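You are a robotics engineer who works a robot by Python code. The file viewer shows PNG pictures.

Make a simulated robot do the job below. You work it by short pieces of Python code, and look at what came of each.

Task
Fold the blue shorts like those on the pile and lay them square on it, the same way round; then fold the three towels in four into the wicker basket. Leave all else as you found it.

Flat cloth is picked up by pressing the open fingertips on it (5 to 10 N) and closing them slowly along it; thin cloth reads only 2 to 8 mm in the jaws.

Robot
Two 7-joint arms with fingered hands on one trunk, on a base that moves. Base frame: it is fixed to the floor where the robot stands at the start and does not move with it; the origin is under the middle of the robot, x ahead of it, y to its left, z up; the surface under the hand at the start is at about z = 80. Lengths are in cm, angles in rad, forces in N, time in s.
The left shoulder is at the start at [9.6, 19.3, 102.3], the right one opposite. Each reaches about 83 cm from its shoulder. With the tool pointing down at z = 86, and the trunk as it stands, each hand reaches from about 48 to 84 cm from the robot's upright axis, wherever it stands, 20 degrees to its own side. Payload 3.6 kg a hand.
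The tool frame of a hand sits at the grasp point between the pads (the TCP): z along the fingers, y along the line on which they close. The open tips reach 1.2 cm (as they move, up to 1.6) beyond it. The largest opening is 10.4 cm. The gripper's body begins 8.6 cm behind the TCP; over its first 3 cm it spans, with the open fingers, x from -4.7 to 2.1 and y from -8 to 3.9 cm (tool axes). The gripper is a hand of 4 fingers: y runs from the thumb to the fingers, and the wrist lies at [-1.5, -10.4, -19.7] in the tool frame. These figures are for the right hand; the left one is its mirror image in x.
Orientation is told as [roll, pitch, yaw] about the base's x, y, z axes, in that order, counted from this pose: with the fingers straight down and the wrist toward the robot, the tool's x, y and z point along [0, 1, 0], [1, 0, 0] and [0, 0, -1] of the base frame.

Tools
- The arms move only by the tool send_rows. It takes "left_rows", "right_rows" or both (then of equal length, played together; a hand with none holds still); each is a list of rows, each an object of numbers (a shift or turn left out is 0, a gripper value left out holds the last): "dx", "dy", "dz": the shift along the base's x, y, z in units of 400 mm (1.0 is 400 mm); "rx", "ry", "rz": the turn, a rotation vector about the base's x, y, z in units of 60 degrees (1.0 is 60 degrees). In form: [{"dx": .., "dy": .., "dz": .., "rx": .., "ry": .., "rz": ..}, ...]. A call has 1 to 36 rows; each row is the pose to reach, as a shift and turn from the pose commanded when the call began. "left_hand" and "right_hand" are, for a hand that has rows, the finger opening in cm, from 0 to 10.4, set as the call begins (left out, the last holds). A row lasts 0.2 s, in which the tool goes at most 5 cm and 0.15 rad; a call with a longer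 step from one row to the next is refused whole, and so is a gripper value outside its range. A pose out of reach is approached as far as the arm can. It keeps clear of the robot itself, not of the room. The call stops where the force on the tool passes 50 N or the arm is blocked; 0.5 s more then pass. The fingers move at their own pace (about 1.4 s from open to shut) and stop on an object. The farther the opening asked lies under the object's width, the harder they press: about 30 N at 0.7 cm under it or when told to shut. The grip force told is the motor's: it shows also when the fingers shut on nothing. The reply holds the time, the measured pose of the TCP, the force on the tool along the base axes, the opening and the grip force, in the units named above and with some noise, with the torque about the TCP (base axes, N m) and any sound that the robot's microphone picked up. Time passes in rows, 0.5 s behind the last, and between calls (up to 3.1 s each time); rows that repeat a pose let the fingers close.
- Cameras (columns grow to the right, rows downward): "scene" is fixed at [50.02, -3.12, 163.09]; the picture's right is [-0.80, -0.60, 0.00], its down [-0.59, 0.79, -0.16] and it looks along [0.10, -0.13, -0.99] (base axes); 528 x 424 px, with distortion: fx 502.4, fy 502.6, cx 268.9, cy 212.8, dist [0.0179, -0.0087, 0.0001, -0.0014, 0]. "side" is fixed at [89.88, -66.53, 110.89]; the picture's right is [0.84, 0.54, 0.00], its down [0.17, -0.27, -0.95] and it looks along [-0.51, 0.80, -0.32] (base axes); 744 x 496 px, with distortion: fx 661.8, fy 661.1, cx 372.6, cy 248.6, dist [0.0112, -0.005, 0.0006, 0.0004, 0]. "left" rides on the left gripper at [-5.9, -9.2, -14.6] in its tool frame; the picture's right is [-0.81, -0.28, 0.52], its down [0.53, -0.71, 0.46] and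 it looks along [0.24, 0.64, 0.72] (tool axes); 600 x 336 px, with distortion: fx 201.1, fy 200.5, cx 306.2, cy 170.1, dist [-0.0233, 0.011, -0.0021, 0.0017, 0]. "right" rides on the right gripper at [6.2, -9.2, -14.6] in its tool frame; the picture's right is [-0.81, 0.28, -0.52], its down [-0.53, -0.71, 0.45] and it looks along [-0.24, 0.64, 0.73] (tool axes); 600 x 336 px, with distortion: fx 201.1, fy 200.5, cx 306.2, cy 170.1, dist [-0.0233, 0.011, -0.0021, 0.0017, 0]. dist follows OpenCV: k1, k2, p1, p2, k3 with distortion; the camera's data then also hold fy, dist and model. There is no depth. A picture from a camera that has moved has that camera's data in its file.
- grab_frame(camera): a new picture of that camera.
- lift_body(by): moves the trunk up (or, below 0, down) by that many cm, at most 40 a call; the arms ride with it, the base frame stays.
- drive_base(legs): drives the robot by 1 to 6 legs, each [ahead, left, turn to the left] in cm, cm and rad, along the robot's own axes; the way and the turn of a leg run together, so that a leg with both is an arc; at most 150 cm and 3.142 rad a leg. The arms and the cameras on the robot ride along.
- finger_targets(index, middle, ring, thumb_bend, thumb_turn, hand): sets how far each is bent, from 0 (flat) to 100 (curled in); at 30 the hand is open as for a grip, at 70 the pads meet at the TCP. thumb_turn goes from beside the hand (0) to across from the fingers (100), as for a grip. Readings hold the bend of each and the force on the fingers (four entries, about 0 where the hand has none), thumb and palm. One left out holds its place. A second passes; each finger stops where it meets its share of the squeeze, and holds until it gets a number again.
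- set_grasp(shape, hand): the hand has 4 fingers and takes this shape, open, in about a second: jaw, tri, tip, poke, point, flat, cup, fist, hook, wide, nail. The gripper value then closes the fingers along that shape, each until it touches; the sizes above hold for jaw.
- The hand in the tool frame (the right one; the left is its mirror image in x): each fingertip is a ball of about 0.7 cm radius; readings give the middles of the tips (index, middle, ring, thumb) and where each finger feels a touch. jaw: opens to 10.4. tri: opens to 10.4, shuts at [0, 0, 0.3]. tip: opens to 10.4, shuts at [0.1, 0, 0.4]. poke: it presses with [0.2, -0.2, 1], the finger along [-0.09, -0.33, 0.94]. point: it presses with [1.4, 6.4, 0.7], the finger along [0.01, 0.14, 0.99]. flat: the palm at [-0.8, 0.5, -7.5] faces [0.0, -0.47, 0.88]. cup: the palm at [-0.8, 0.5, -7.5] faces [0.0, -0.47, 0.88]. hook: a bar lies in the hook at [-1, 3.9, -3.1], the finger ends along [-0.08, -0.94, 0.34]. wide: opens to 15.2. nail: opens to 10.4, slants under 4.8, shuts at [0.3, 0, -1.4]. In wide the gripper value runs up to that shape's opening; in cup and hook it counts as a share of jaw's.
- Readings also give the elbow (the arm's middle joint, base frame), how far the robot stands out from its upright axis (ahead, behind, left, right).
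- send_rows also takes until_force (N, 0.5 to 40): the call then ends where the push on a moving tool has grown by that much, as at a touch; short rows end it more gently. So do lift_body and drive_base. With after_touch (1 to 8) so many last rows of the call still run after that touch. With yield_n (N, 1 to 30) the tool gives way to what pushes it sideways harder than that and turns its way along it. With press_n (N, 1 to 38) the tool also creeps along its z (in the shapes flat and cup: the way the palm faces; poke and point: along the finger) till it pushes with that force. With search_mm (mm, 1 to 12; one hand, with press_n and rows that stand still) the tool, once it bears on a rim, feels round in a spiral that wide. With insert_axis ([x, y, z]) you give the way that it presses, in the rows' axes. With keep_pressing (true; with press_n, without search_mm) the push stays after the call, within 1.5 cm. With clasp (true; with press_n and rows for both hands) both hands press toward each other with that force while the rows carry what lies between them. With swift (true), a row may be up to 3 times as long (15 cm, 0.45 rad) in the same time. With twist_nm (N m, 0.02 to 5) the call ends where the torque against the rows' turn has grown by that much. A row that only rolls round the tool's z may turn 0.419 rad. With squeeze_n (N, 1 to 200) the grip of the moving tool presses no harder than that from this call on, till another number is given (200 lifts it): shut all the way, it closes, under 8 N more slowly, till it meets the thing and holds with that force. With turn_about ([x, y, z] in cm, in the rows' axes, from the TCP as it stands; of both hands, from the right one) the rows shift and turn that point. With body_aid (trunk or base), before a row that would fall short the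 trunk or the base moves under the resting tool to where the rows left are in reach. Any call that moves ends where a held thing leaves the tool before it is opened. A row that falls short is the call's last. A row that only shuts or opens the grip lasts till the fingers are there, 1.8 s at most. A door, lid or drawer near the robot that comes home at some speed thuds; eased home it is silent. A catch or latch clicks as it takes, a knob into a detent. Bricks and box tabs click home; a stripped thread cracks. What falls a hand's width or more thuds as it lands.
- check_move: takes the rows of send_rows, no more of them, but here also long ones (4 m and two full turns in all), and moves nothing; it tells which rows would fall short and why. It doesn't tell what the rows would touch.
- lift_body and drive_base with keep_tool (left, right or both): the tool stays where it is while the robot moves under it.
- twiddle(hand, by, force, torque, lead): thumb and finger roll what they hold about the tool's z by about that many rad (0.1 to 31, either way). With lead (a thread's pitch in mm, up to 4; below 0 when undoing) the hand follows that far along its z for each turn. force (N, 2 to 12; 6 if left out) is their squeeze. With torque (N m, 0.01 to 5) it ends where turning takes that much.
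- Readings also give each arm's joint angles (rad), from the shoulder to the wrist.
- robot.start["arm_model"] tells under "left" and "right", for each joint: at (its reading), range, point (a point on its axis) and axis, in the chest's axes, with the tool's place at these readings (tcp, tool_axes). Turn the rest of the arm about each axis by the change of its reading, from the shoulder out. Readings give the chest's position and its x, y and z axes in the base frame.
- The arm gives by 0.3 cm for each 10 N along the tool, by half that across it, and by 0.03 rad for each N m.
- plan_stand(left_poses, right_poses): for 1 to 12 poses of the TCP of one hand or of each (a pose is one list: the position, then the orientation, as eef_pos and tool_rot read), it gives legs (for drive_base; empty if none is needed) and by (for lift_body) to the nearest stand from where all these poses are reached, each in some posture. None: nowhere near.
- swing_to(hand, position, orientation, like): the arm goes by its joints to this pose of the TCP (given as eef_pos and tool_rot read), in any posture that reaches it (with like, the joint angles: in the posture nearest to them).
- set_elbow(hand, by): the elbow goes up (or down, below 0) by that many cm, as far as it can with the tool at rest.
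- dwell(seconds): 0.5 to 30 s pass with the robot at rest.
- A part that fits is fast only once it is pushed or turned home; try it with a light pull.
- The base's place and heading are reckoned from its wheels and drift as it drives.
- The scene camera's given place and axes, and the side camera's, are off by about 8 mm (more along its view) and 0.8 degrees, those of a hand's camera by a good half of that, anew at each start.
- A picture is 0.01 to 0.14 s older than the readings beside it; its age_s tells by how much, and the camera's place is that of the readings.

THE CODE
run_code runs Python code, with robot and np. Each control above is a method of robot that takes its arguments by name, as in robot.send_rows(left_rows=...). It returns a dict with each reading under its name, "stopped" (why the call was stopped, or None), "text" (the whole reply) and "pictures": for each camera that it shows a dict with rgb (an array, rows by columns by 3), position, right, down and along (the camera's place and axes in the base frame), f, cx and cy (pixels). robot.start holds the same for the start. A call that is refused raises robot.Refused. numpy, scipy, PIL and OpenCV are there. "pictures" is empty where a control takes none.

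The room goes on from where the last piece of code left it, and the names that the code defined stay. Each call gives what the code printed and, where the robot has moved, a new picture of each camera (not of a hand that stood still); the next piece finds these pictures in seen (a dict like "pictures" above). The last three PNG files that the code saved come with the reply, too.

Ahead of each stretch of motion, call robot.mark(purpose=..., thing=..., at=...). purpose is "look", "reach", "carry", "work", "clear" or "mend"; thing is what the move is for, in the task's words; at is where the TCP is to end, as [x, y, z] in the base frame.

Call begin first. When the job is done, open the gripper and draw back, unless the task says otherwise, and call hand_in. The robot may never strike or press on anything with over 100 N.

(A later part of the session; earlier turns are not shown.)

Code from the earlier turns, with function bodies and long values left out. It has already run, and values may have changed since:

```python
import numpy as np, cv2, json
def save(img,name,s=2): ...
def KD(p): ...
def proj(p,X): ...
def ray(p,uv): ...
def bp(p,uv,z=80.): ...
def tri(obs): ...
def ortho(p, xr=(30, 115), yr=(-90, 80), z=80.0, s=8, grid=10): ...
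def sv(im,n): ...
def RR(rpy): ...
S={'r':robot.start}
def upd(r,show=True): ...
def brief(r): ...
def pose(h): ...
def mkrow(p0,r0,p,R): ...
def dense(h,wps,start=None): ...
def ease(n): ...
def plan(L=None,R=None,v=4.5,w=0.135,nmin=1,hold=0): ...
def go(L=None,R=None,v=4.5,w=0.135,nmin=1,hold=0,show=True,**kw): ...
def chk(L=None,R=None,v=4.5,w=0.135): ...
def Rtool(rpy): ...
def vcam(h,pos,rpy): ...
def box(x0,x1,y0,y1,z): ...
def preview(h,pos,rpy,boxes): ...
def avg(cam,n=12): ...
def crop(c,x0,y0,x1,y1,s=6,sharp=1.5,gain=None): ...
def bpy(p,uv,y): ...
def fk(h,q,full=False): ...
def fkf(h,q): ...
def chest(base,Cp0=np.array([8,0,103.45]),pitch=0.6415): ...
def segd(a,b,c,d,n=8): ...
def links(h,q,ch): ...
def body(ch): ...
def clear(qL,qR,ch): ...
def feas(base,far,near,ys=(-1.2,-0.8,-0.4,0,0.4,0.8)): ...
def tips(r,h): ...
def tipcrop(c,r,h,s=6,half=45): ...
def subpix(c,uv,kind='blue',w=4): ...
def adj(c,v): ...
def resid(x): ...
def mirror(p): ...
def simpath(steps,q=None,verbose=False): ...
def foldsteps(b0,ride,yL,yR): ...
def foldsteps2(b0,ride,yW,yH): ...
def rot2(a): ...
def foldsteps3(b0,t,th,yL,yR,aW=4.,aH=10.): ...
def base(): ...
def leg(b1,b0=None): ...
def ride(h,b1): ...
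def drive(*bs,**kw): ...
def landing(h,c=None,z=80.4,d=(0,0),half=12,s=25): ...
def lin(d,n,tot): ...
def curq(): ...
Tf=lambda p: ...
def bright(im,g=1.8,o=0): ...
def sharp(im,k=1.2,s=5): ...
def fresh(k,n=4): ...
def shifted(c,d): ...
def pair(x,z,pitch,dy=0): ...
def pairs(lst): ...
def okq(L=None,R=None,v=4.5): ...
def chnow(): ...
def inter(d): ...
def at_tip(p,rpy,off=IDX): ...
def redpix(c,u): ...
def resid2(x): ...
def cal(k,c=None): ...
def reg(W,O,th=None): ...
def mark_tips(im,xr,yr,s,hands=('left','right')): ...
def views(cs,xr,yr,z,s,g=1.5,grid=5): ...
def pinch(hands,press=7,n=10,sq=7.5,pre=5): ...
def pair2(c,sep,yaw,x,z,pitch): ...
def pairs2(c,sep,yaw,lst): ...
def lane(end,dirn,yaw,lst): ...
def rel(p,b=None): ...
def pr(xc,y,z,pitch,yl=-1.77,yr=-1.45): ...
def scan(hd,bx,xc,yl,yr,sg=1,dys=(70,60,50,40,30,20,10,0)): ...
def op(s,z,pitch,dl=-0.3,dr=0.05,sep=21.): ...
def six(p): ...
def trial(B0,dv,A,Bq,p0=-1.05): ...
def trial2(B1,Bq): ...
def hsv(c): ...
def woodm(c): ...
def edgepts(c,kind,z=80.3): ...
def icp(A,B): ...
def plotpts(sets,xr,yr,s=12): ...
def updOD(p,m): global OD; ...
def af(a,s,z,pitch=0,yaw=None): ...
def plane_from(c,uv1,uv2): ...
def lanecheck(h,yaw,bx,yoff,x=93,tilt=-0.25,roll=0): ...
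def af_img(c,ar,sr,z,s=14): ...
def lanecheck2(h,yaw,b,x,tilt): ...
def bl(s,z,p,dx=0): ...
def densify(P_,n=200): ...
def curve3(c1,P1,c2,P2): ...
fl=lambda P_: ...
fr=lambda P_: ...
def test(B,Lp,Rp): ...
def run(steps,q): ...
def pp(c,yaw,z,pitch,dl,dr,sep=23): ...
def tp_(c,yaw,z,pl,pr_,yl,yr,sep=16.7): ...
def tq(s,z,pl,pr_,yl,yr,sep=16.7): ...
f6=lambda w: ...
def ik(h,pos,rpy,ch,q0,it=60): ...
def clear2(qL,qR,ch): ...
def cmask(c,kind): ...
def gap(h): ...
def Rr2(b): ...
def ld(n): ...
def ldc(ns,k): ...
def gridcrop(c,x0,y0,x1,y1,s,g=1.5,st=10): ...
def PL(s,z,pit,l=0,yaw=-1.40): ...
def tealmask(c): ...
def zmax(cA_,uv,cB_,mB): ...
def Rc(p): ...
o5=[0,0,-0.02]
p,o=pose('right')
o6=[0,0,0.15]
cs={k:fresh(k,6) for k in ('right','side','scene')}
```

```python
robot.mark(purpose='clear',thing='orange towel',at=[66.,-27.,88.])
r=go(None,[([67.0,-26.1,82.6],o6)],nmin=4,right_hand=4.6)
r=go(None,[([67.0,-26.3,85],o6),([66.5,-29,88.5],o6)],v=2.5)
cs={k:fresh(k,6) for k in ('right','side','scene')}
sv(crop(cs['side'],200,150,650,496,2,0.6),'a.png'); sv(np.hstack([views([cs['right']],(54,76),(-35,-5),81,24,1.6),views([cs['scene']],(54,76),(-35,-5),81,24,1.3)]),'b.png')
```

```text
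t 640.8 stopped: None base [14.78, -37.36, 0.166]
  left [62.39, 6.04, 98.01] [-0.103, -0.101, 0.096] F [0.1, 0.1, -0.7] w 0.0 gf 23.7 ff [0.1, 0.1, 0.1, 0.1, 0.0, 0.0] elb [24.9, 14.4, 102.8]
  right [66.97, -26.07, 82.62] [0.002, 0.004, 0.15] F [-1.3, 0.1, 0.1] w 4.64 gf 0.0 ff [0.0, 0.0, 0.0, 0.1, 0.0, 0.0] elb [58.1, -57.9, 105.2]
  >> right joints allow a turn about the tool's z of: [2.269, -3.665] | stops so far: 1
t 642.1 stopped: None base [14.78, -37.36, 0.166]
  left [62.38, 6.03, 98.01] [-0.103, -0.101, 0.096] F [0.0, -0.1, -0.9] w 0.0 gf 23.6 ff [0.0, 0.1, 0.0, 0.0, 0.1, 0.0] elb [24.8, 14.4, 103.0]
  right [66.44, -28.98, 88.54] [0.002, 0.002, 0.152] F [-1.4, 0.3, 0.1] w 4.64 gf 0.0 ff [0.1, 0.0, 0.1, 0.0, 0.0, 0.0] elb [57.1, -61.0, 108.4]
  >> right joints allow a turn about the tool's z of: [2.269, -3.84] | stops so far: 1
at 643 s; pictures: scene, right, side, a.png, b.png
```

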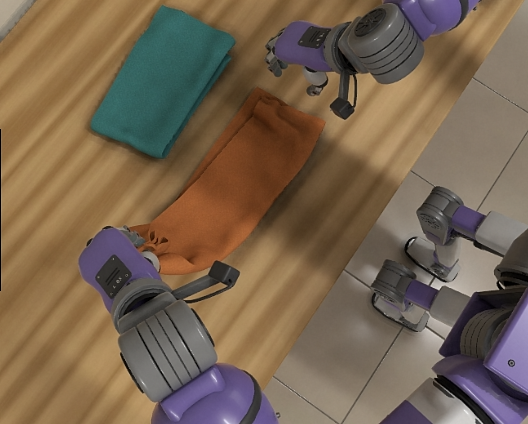

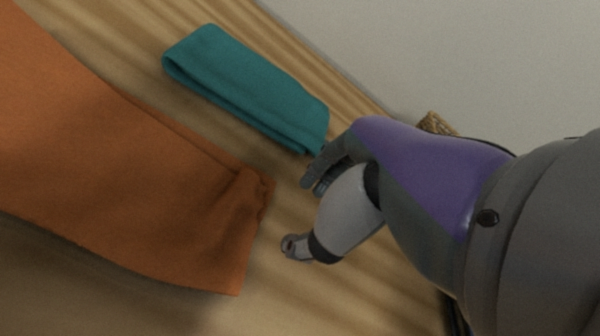

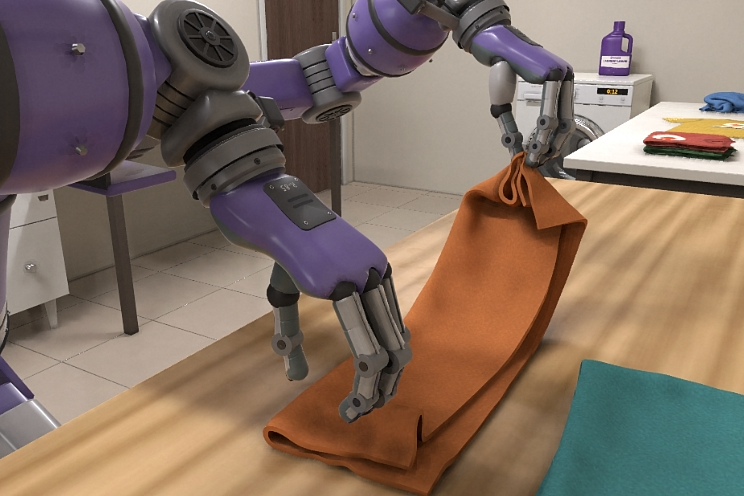

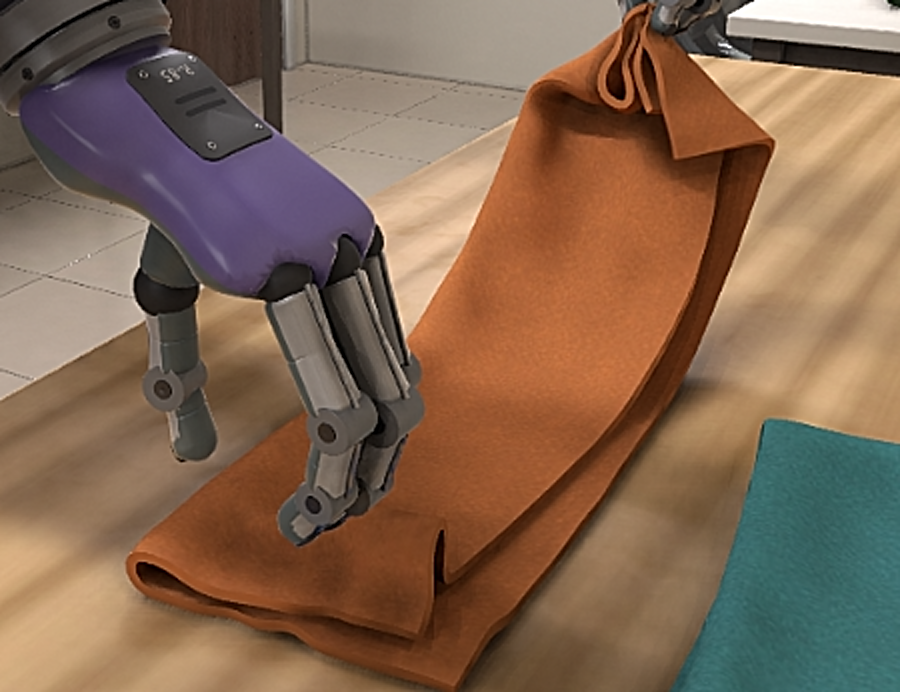

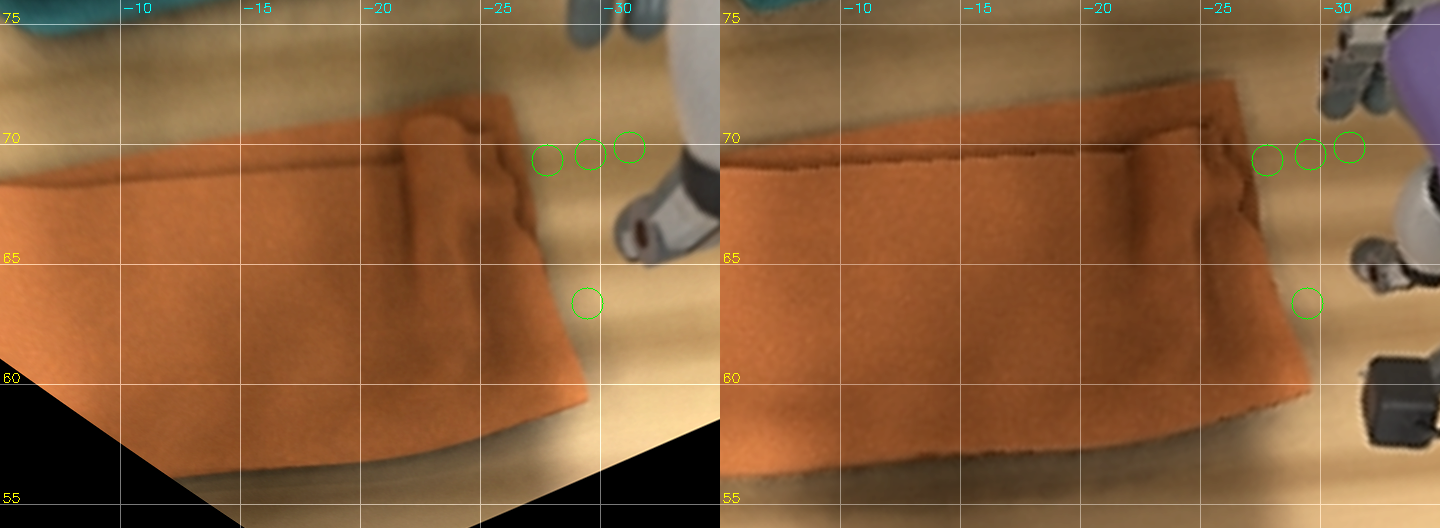

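```python
o7=[0.12,0,0.17]
L25=[([63,-1,101],[-0.05,-0.15,0.1]),([63.6,-11,100.3],[0.0,-0.2,0.1]),([64.2,-20.5,94],[0.08,-0.14,0.12]),([64.5,-25.8,87.5],[0.12,-0.05,0.15]),([64.5,-26.5,84],o7)]
R18=[([67,-38,94],[0,-0.03,0.4]),([68,-52,98],[0,-0.08,0.8])]
t=okq(L25,R18,2.5); print(t)
if t.startswith('every'):
    robot.mark(purpose='work',thing='orange towel (second fold, anew)',at=[64.5,-26.5,84.])
    r=go(L25,R18,v=2.5); print(gap('left'))
cs={k:fresh(k,6) for k in ('left','right','side','scene')}
sv(crop(cs['side'],200,230,650,496,3,0.6),'a.png'); sv(gridcrop(cs['right'],60,20,360,240,4,1.7),'b.png')
```

```text
every row is in reach
t 646.9 stopped: None base [14.78, -37.36, 0.166]
  left [64.48, -26.5, 84.03] [0.117, -0.002, 0.171] F [0.3, 0.2, 0.3] w 0.0 gf 24.0 ff [0.1, 0.0, 0.0, 0.1, 0.1, 0.0] elb [48.1, -0.9, 101.2]
  right [68.07, -52.02, 97.9] [-0.005, -0.08, 0.799] F [-0.7, 0.1, -1.1] w 4.64 gf 0.1 ff [0.0, 0.1, 0.0, 0.1, 0.0, 0.0] elb [43.0, -81.5, 105.4]
  >> left joints allow a turn about the tool's z of: [4.014, -2.094] | right joints allow a turn about the tool's z of: [2.793, -2.793] | stops so far: 1
1.77
at 647 s; pictures: scene, right, left, side, a.png, b.png
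```

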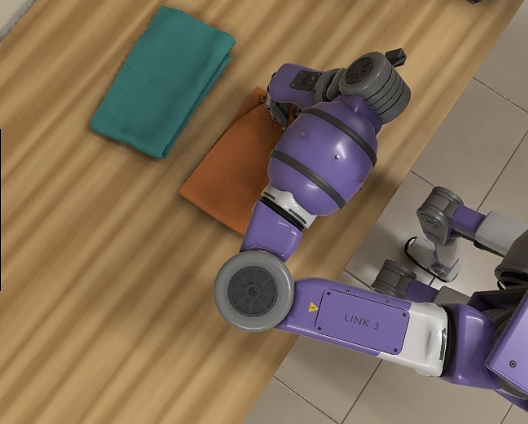

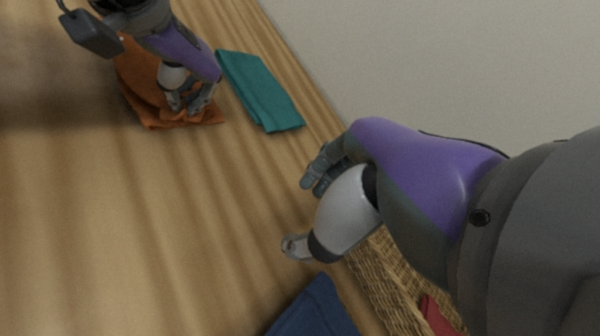

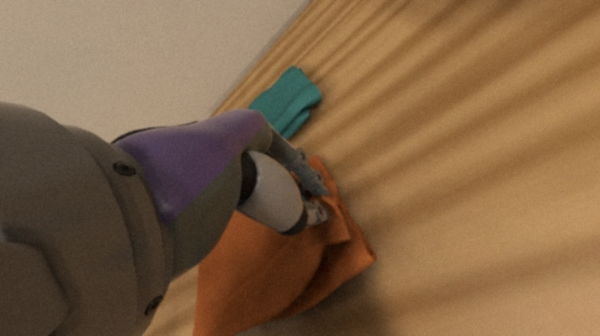

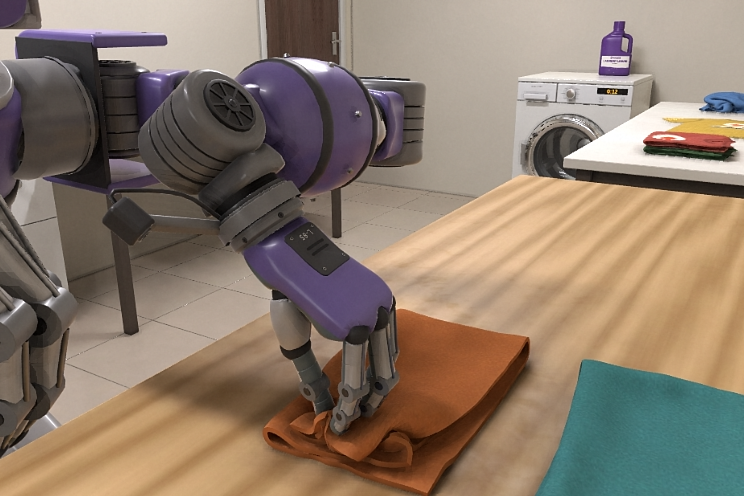

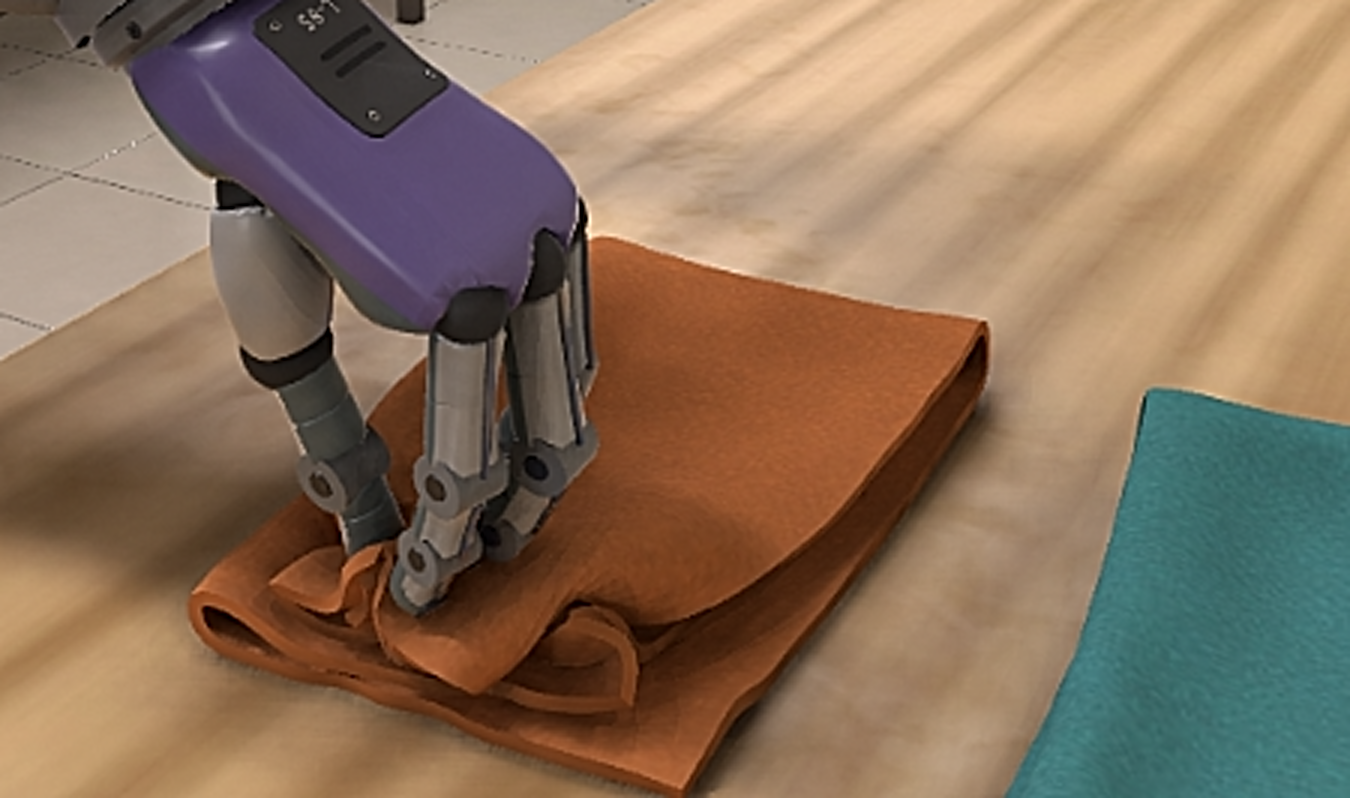

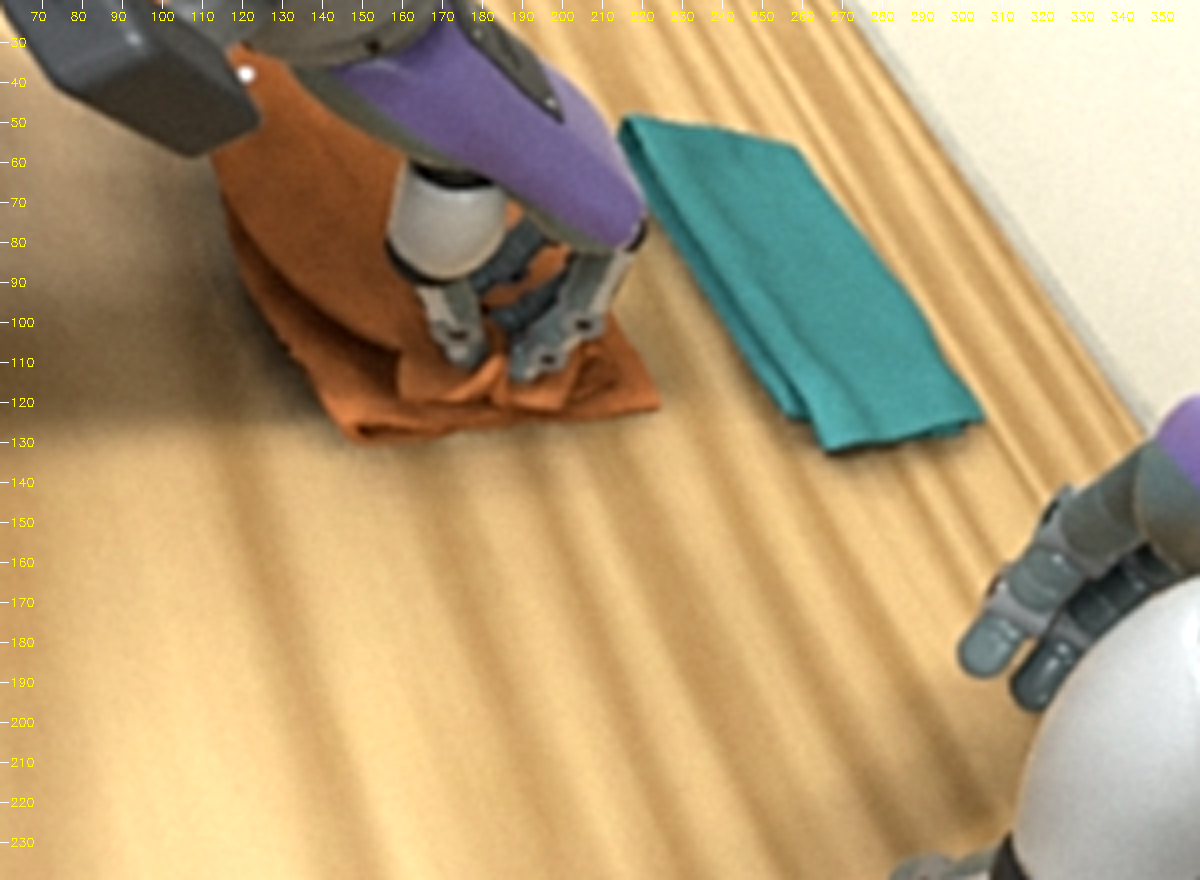

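```python
print(pose('left'),pose('right'),base(),gap('left'),gap('right'))
import inspect
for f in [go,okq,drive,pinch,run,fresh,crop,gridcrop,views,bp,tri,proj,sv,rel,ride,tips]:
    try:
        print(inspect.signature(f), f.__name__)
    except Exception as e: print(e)
```

```text
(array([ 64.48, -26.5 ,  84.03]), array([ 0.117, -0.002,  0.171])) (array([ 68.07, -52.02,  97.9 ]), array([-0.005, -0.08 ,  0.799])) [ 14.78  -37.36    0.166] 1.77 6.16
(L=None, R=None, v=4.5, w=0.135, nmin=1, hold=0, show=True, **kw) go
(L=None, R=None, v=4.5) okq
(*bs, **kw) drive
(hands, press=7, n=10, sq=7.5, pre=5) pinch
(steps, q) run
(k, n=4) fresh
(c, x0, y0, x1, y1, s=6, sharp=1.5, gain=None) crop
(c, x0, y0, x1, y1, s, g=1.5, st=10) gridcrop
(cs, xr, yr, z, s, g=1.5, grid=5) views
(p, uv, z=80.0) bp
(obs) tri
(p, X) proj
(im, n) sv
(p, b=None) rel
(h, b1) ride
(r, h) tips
at 647 s; pictures: none, as the robot has not moved
```

```python
cs=fresh('scene');cd=fresh('side');cl=fresh('left')
print(type(cs), cs.keys() if isinstance(cs,dict) else None)
from PIL import Image
sv(np.array(Image.fromarray(cs['rgb']).resize((1056,848),Image.LANCZOS)),'a.png')
sv(np.array(Image.fromarray(cd['rgb']).resize((1488,992),Image.LANCZOS)),'b.png')
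sv(np.array(Image.fromarray(cl['rgb']).resize((1200,672),Image.LANCZOS)),'c.png')
```

```text
<class 'dict'> dict_keys(['position', 'right', 'down', 'along', 'f', 'cx', 'cy', 'fy', 'dist', 'model', 'age_s', 'rgb', 'f32'])
at 647 s; pictures: a.png, b.png, c.png
```

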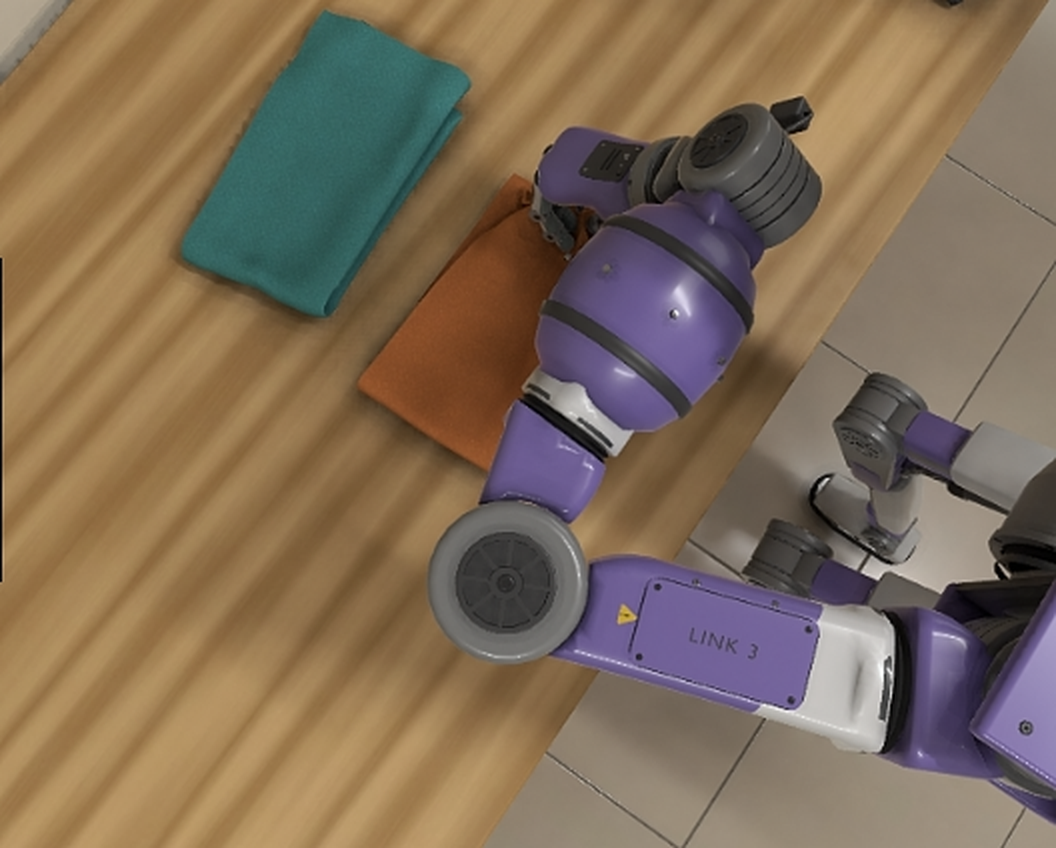

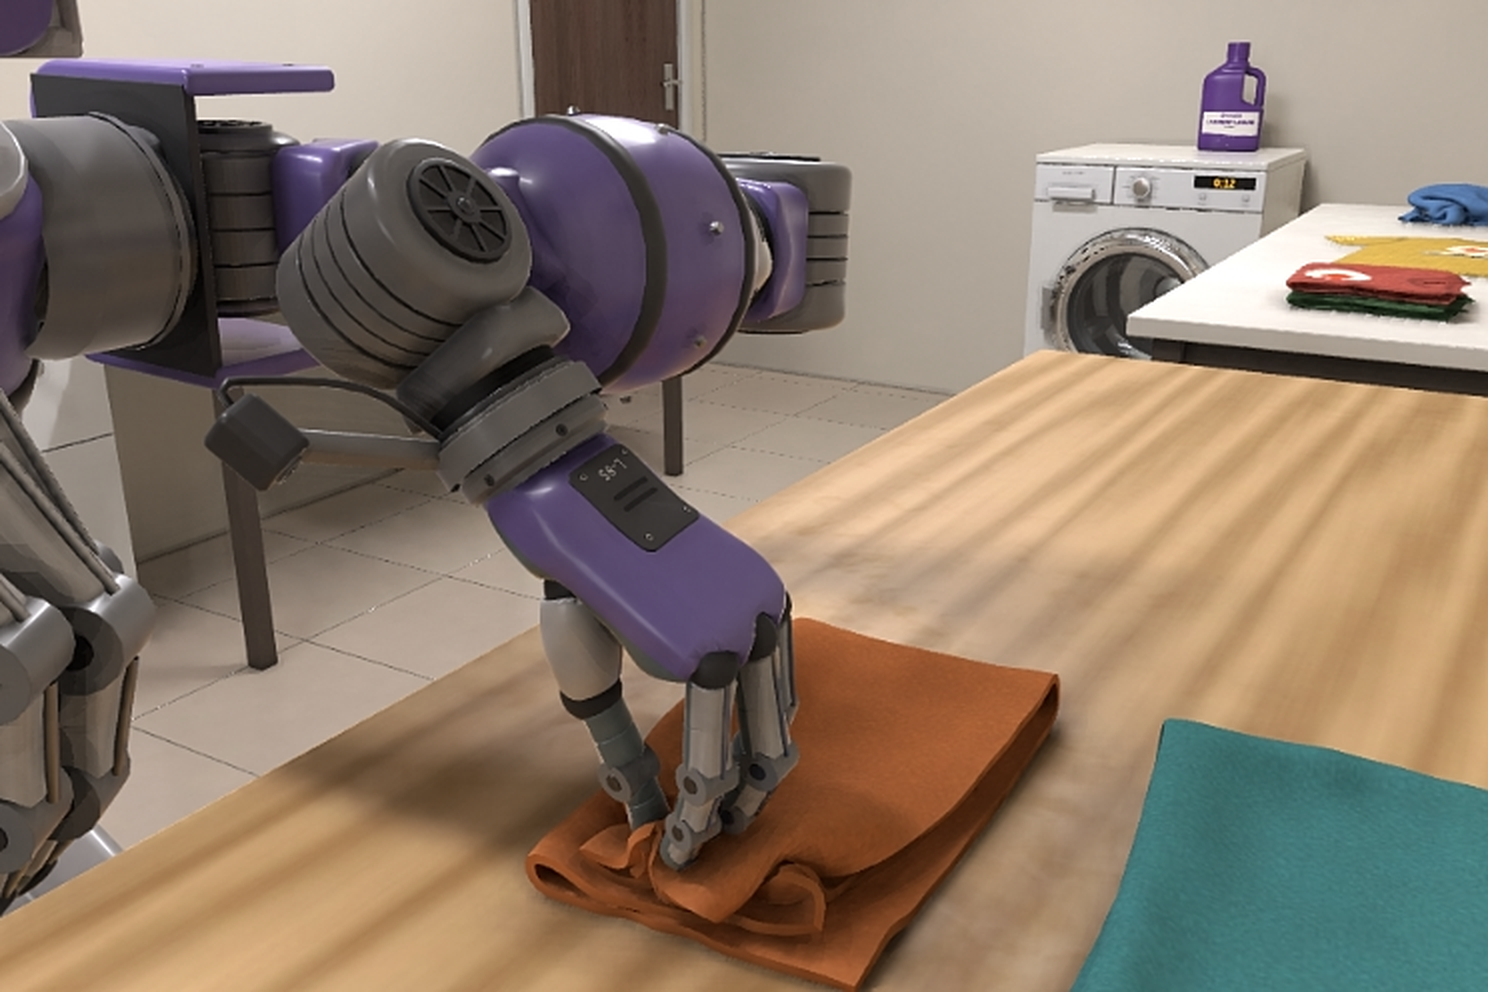

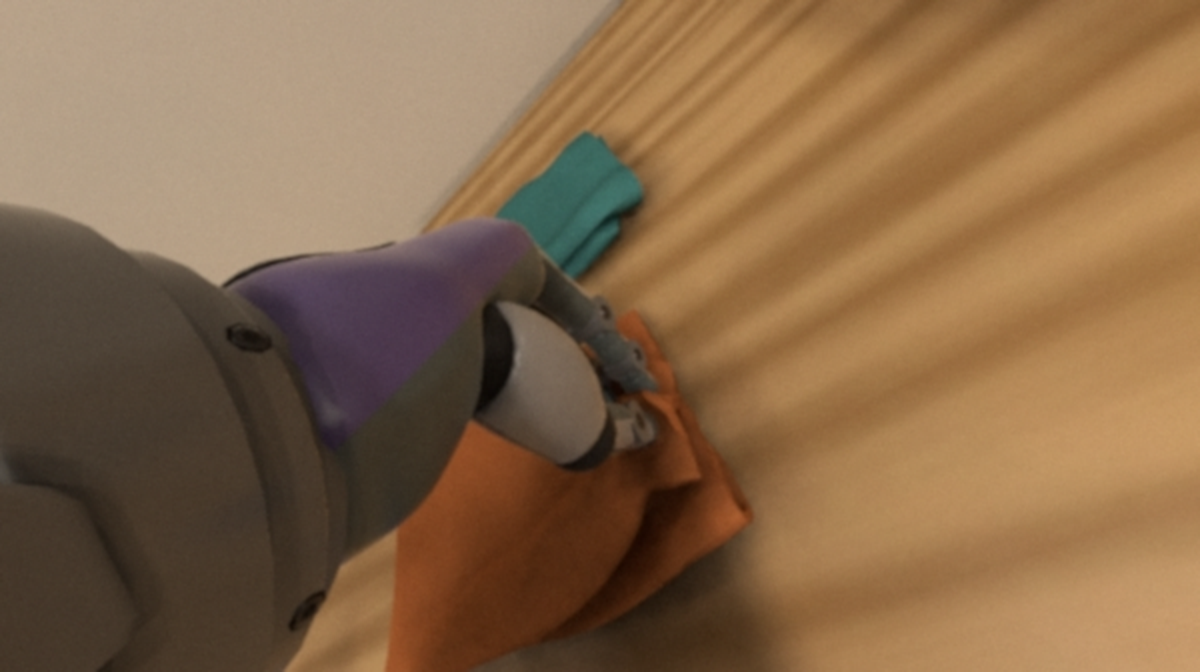

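```python
p,o=pose('left')
robot.mark(purpose='clear',thing='orange towel',at=[p[0],p[1],83.4])
r=go([(p+[0,0,-0.6],o)],nmin=4,left_hand=3.0)
print(S['r']['left_contact_force'],tips(S['r'],'left').round(1))
cd=fresh('side'); sv(crop(cd,240,330,480,496,5,gain=(0,1.4)),'a.png')
```

```text
t 648.2 stopped: None base [14.78, -37.36, 0.166]
  left [64.44, -26.53, 83.42] [0.117, -0.002, 0.171] F [-0.3, -0.1, 0.9] w 3.13 gf 0.0 ff [0.0, 0.0, 0.0, 0.1, 0.0, 0.0] elb [48.1, -0.9, 100.8]
  right [68.06, -52.02, 98.0] [-0.005, -0.08, 0.799] F [-1.0, -0.5, -1.1] w 4.64 gf 0.1 ff [0.0, 0.1, 0.1, 0.1, 0.0, 0.1] elb [43.0, -81.5, 105.4]
  >> left joints allow a turn about the tool's z of: [4.014, -2.094] | stops so far: 1
[-0.3, -0.1, 0.9] [[ 66.7 -26.8  82.9]
 [ 66.6 -25.   83.2]
 [ 66.1 -23.5  83.7]
 [ 62.1 -26.9  83.1]]
at 648 s; pictures: scene, left, side, a.png
```

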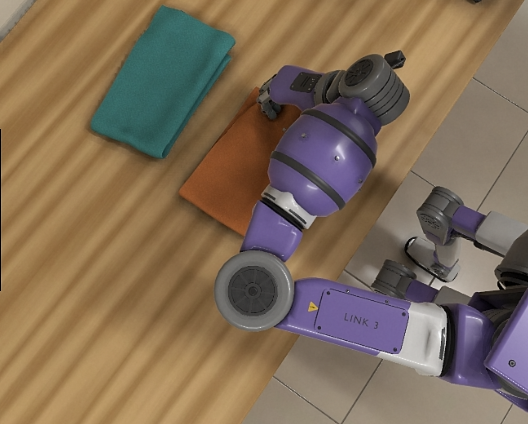

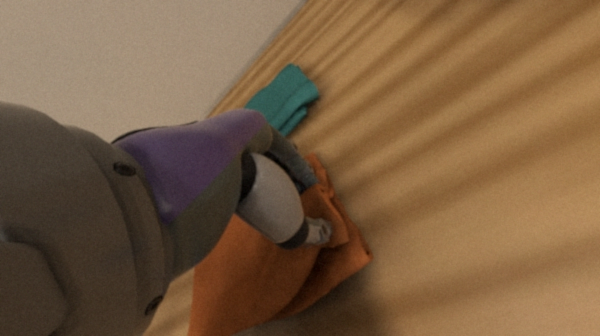

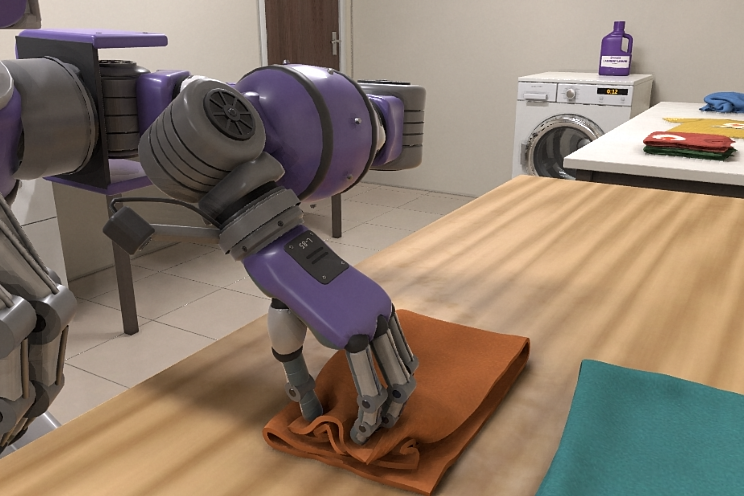

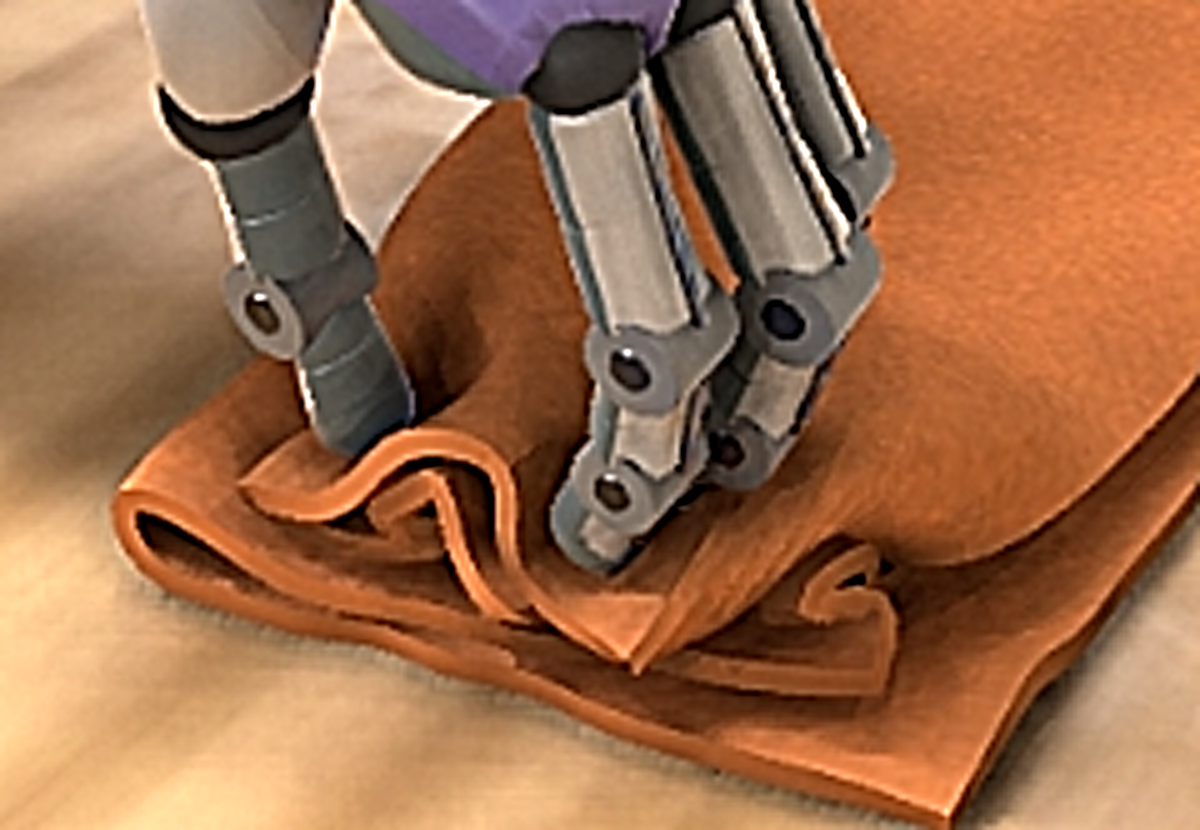

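```python
p,o=pose('left')
r=go([(p+[0,0,-0.3],o)],nmin=3,left_hand=5.5)
print(S['r']['left_contact_force'],tips(S['r'],'left').round(1))
cd=fresh('side'); sv(crop(cd,240,330,480,496,5,gain=(0,1.4)),'a.png')
```

```text
t 649.7 stopped: None base [14.78, -37.36, 0.166]
  left [64.51, -26.47, 83.17] [0.117, -0.003, 0.171] F [0.4, 0.1, 1.2] w 4.39 gf 4.0 ff [0.1, 0.1, 0.0, 0.1, 0.0, 0.1] elb [48.1, -0.9, 100.7]
  right [68.07, -52.03, 97.99] [-0.005, -0.08, 0.799] F [-0.9, -0.2, -0.8] w 4.64 gf 0.1 ff [0.0, 0.0, 0.0, 0.0, 0.0, 0.1] elb [43.0, -81.5, 105.4]
  >> left joints allow a turn about the tool's z of: [4.014, -2.094] | stops so far: 1
[0.4, 0.1, 1.2] [[ 67.2 -26.6  82.8]
 [ 67.7 -24.8  83. ]
 [ 67.2 -23.3  83.6]
 [ 62.6 -26.8  83. ]]
at 650 s; pictures: scene, left, side, a.png
```

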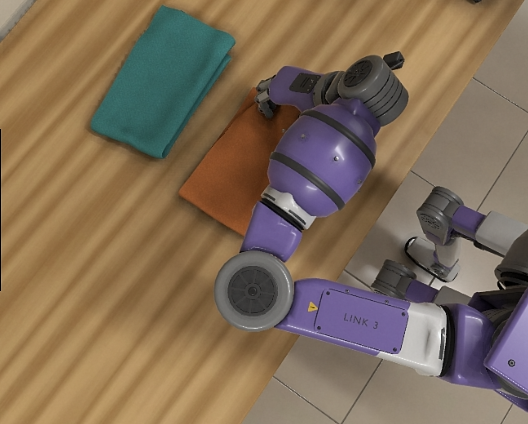

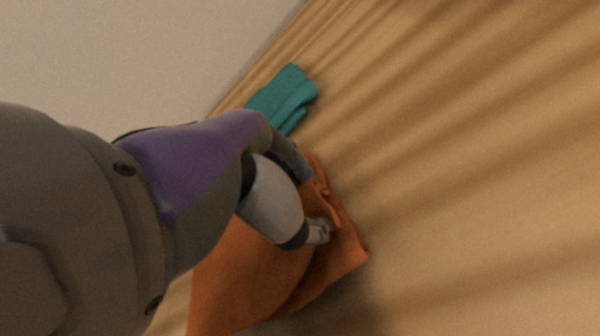

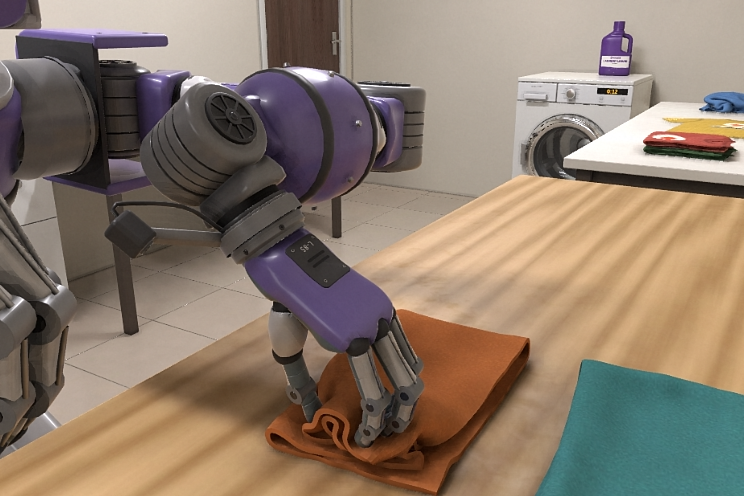

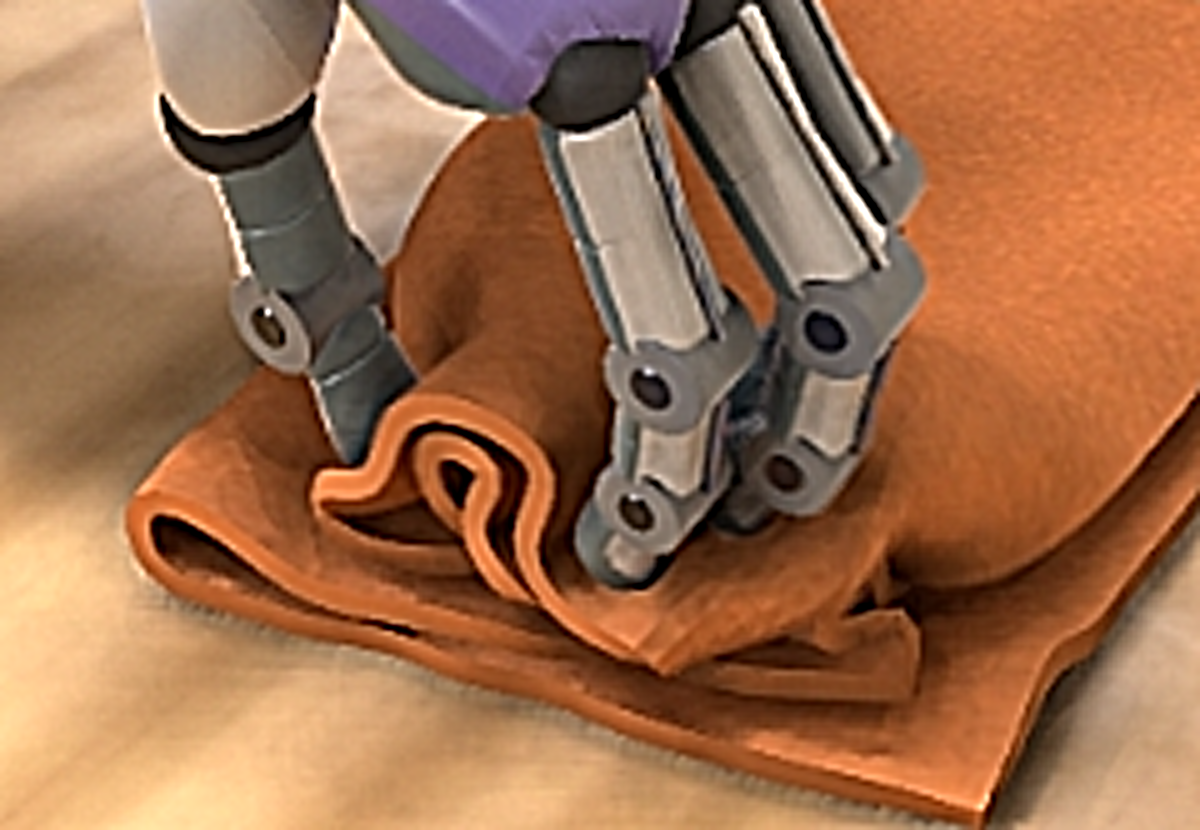

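```python
r=robot.grab_frame(camera='side')
print(r['text'][:2500])
print(S['r']['text'][:2500])
```

```text
taken
time_s: 649.7
left_eef_pos: [64.51, -26.47, 83.17]
left_tool_rot: [0.117, -0.003, 0.171]
left_contact_force: [0.4, 0.1, 1.2]
left_torque: [0.02, -0.03, -0.05]
left_gripper_width: 4.39
left_finger_force: 4.0
left_shape: jaw
left_bend: [56.0, 49.0, 52.0, 57.0, 100.0]
left_finger forces: [0.1, 0.1, 0.0, 0.1, 0.0, 0.1]
left_fingertips: [[-0.65, 2.63, 0.34], [1.09, 3.46, 0.31], [2.68, 3.15, -0.06], [-0.06, -1.98, 0.16]]
left_joint angles: [2.161, 0.463, -1.484, 2.077, 0.904, -1.761, 1.496]
left_elbow: [48.1, -0.9, 100.7]
right_eef_pos: [68.07, -52.03, 97.99]
right_tool_rot: [-0.005, -0.08, 0.799]
right_contact_force: [-0.9, -0.2, -0.8]
right_torque: [0.09, -0.14, -0.04]
right_gripper_width: 4.64
right_finger_force: 0.1
right_shape: jaw
right_bend: [52.0, 52.0, 52.0, 52.0, 100.0]
right_finger forces: [0.0, 0.0, 0.0, 0.0, 0.0, 0.1]
right_fingertips: [[0.71, 3.0, 0.4], [-1.09, 2.99, 0.41], [-2.73, 3.02, -0.05], [-0.04, -3.11, 0.29]]
right_joint angles: [2.45, 1.271, -1.34, 2.0, 1.73, -1.232, 0.147]
right_elbow: [43.0, -81.5, 105.4]
left joints allow a turn about the tool's z of: [4.014, -2.094]
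trunk travel left (down, up): [-24.7, 28.9]
robot x, y, heading: [14.78, -37.36, 0.166]
stands out: [58.0, 29.0, 36.0, 55.0]
chest position: [22.48, -35.94, 103.2]
chest axes: [[0.7898, 0.1263, -0.6002], [-0.1579, 0.9874, 0.0], [0.5927, 0.0948, 0.7999]]
stops so far: 1
at 650 s; pictures: none, as the robot has not moved
```

```python
p,o=pose('left')
r=go([(p+[0,0,1.5],o),(p+[0,0.5,5],[0.05,0,0.171])],nmin=4,left_hand=5.5)
cd=fresh('side'); sv(crop(cd,240,330,480,496,5,gain=(0,1.4)),'a.png')
```

```text
t 651.3 stopped: stopped in row 4 (left hand): the held thing left the tool; the commanded pose is now the measured one base [14.78, -37.36, 0.166]
  left [64.48, -26.26, 86.82] [0.079, 0.007, 0.171] F [0.2, -0.1, -0.3] w 5.22 gf 0.2 ff [0.1, 0.0, 0.1, 0.1, 0.0, 0.0] elb [47.7, -0.2, 102.4]
  right [68.1, -52.04, 97.94] [-0.003, -0.08, 0.799] F [-0.8, -0.5, -0.8] w 4.64 gf 0.0 ff [0.0, 0.0, 0.0, 0.1, 0.0, 0.0] elb [43.0, -81.5, 105.5]
  >> left joints allow a turn about the tool's z of: [4.014, -2.094] | stops so far: 1 | stopped in row 4 (left hand): the held thing left the tool; the commanded pose is now the measured one
at 651 s; pictures: scene, left, side, a.png
```

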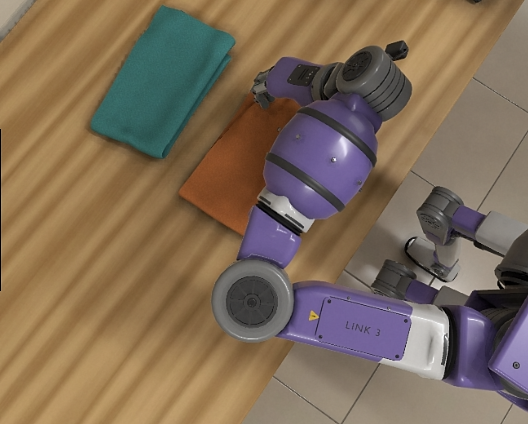

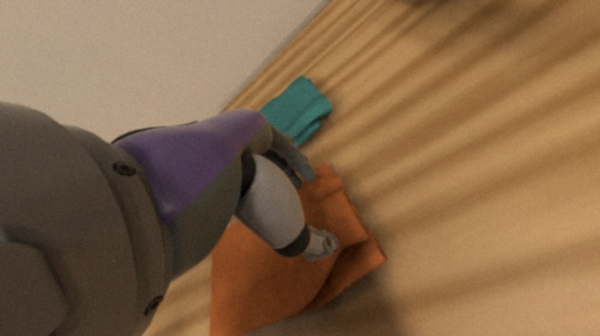

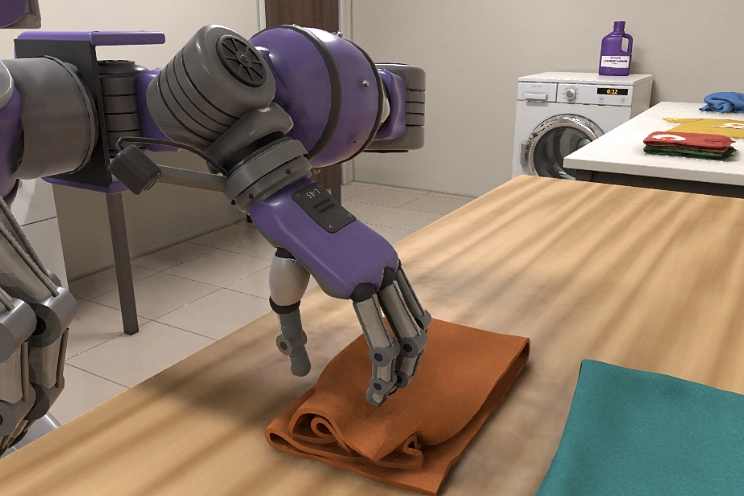

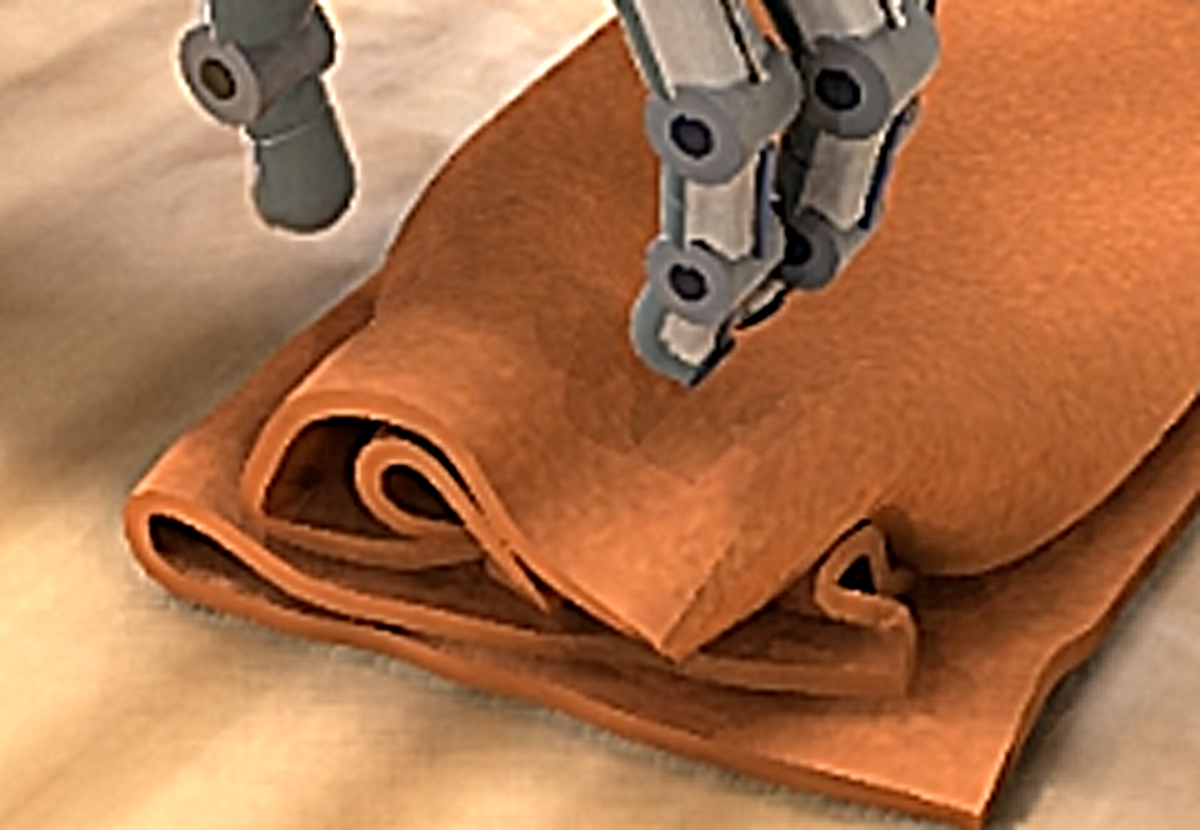

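```python
cl=fresh('left'); cs=fresh('scene')
sv(gridcrop(cl,200,130,420,336,5,1.6),'a.png')
sv(gridcrop(cs,170,60,330,250,6,1.3),'b.png')
f=lambda x,y:(240+x/5,330+y/5)
for n,uv,z in [('top outer',f(665,655),82.0),('top inner',f(545,605),81.4),('near fold top',f(255,510),81.6),('inner turn',f(480,555),81.3),('inner loop',f(365,475),82.3),('low fold',f(128,520),80.8),('low outer',f(985,825),80.2),('low inner',f(905,690),80.7),('dent',f(880,510),82.2),('far edge',f(1000,560),81.3),('far edge2',f(1200,400),81.5)]:
    print(n,bp(cd,np.array([uv]),z).round(1))
```

```text
top outer [[ 69.1 -27.7  82. ]]
top inner [[ 66.5 -27.3  81.4]]
near fold top [[ 61.7 -28.4  81.6]]
inner turn [[ 64.8 -26.8  81.3]]
inner loop [[ 63.1 -27.4  82.3]]
low fold [[ 59.4 -29.   80.8]]
low outer [[ 73.4 -26.1  80.2]]
low inner [[ 71.2 -24.9  80.7]]
dent [[ 69.7 -23.2  82.2]]
far edge [[ 71.1 -22.1  81.3]]
far edge2 [[ 71.4 -16.7  81.5]]
at 651 s; pictures: a.png, b.png
```

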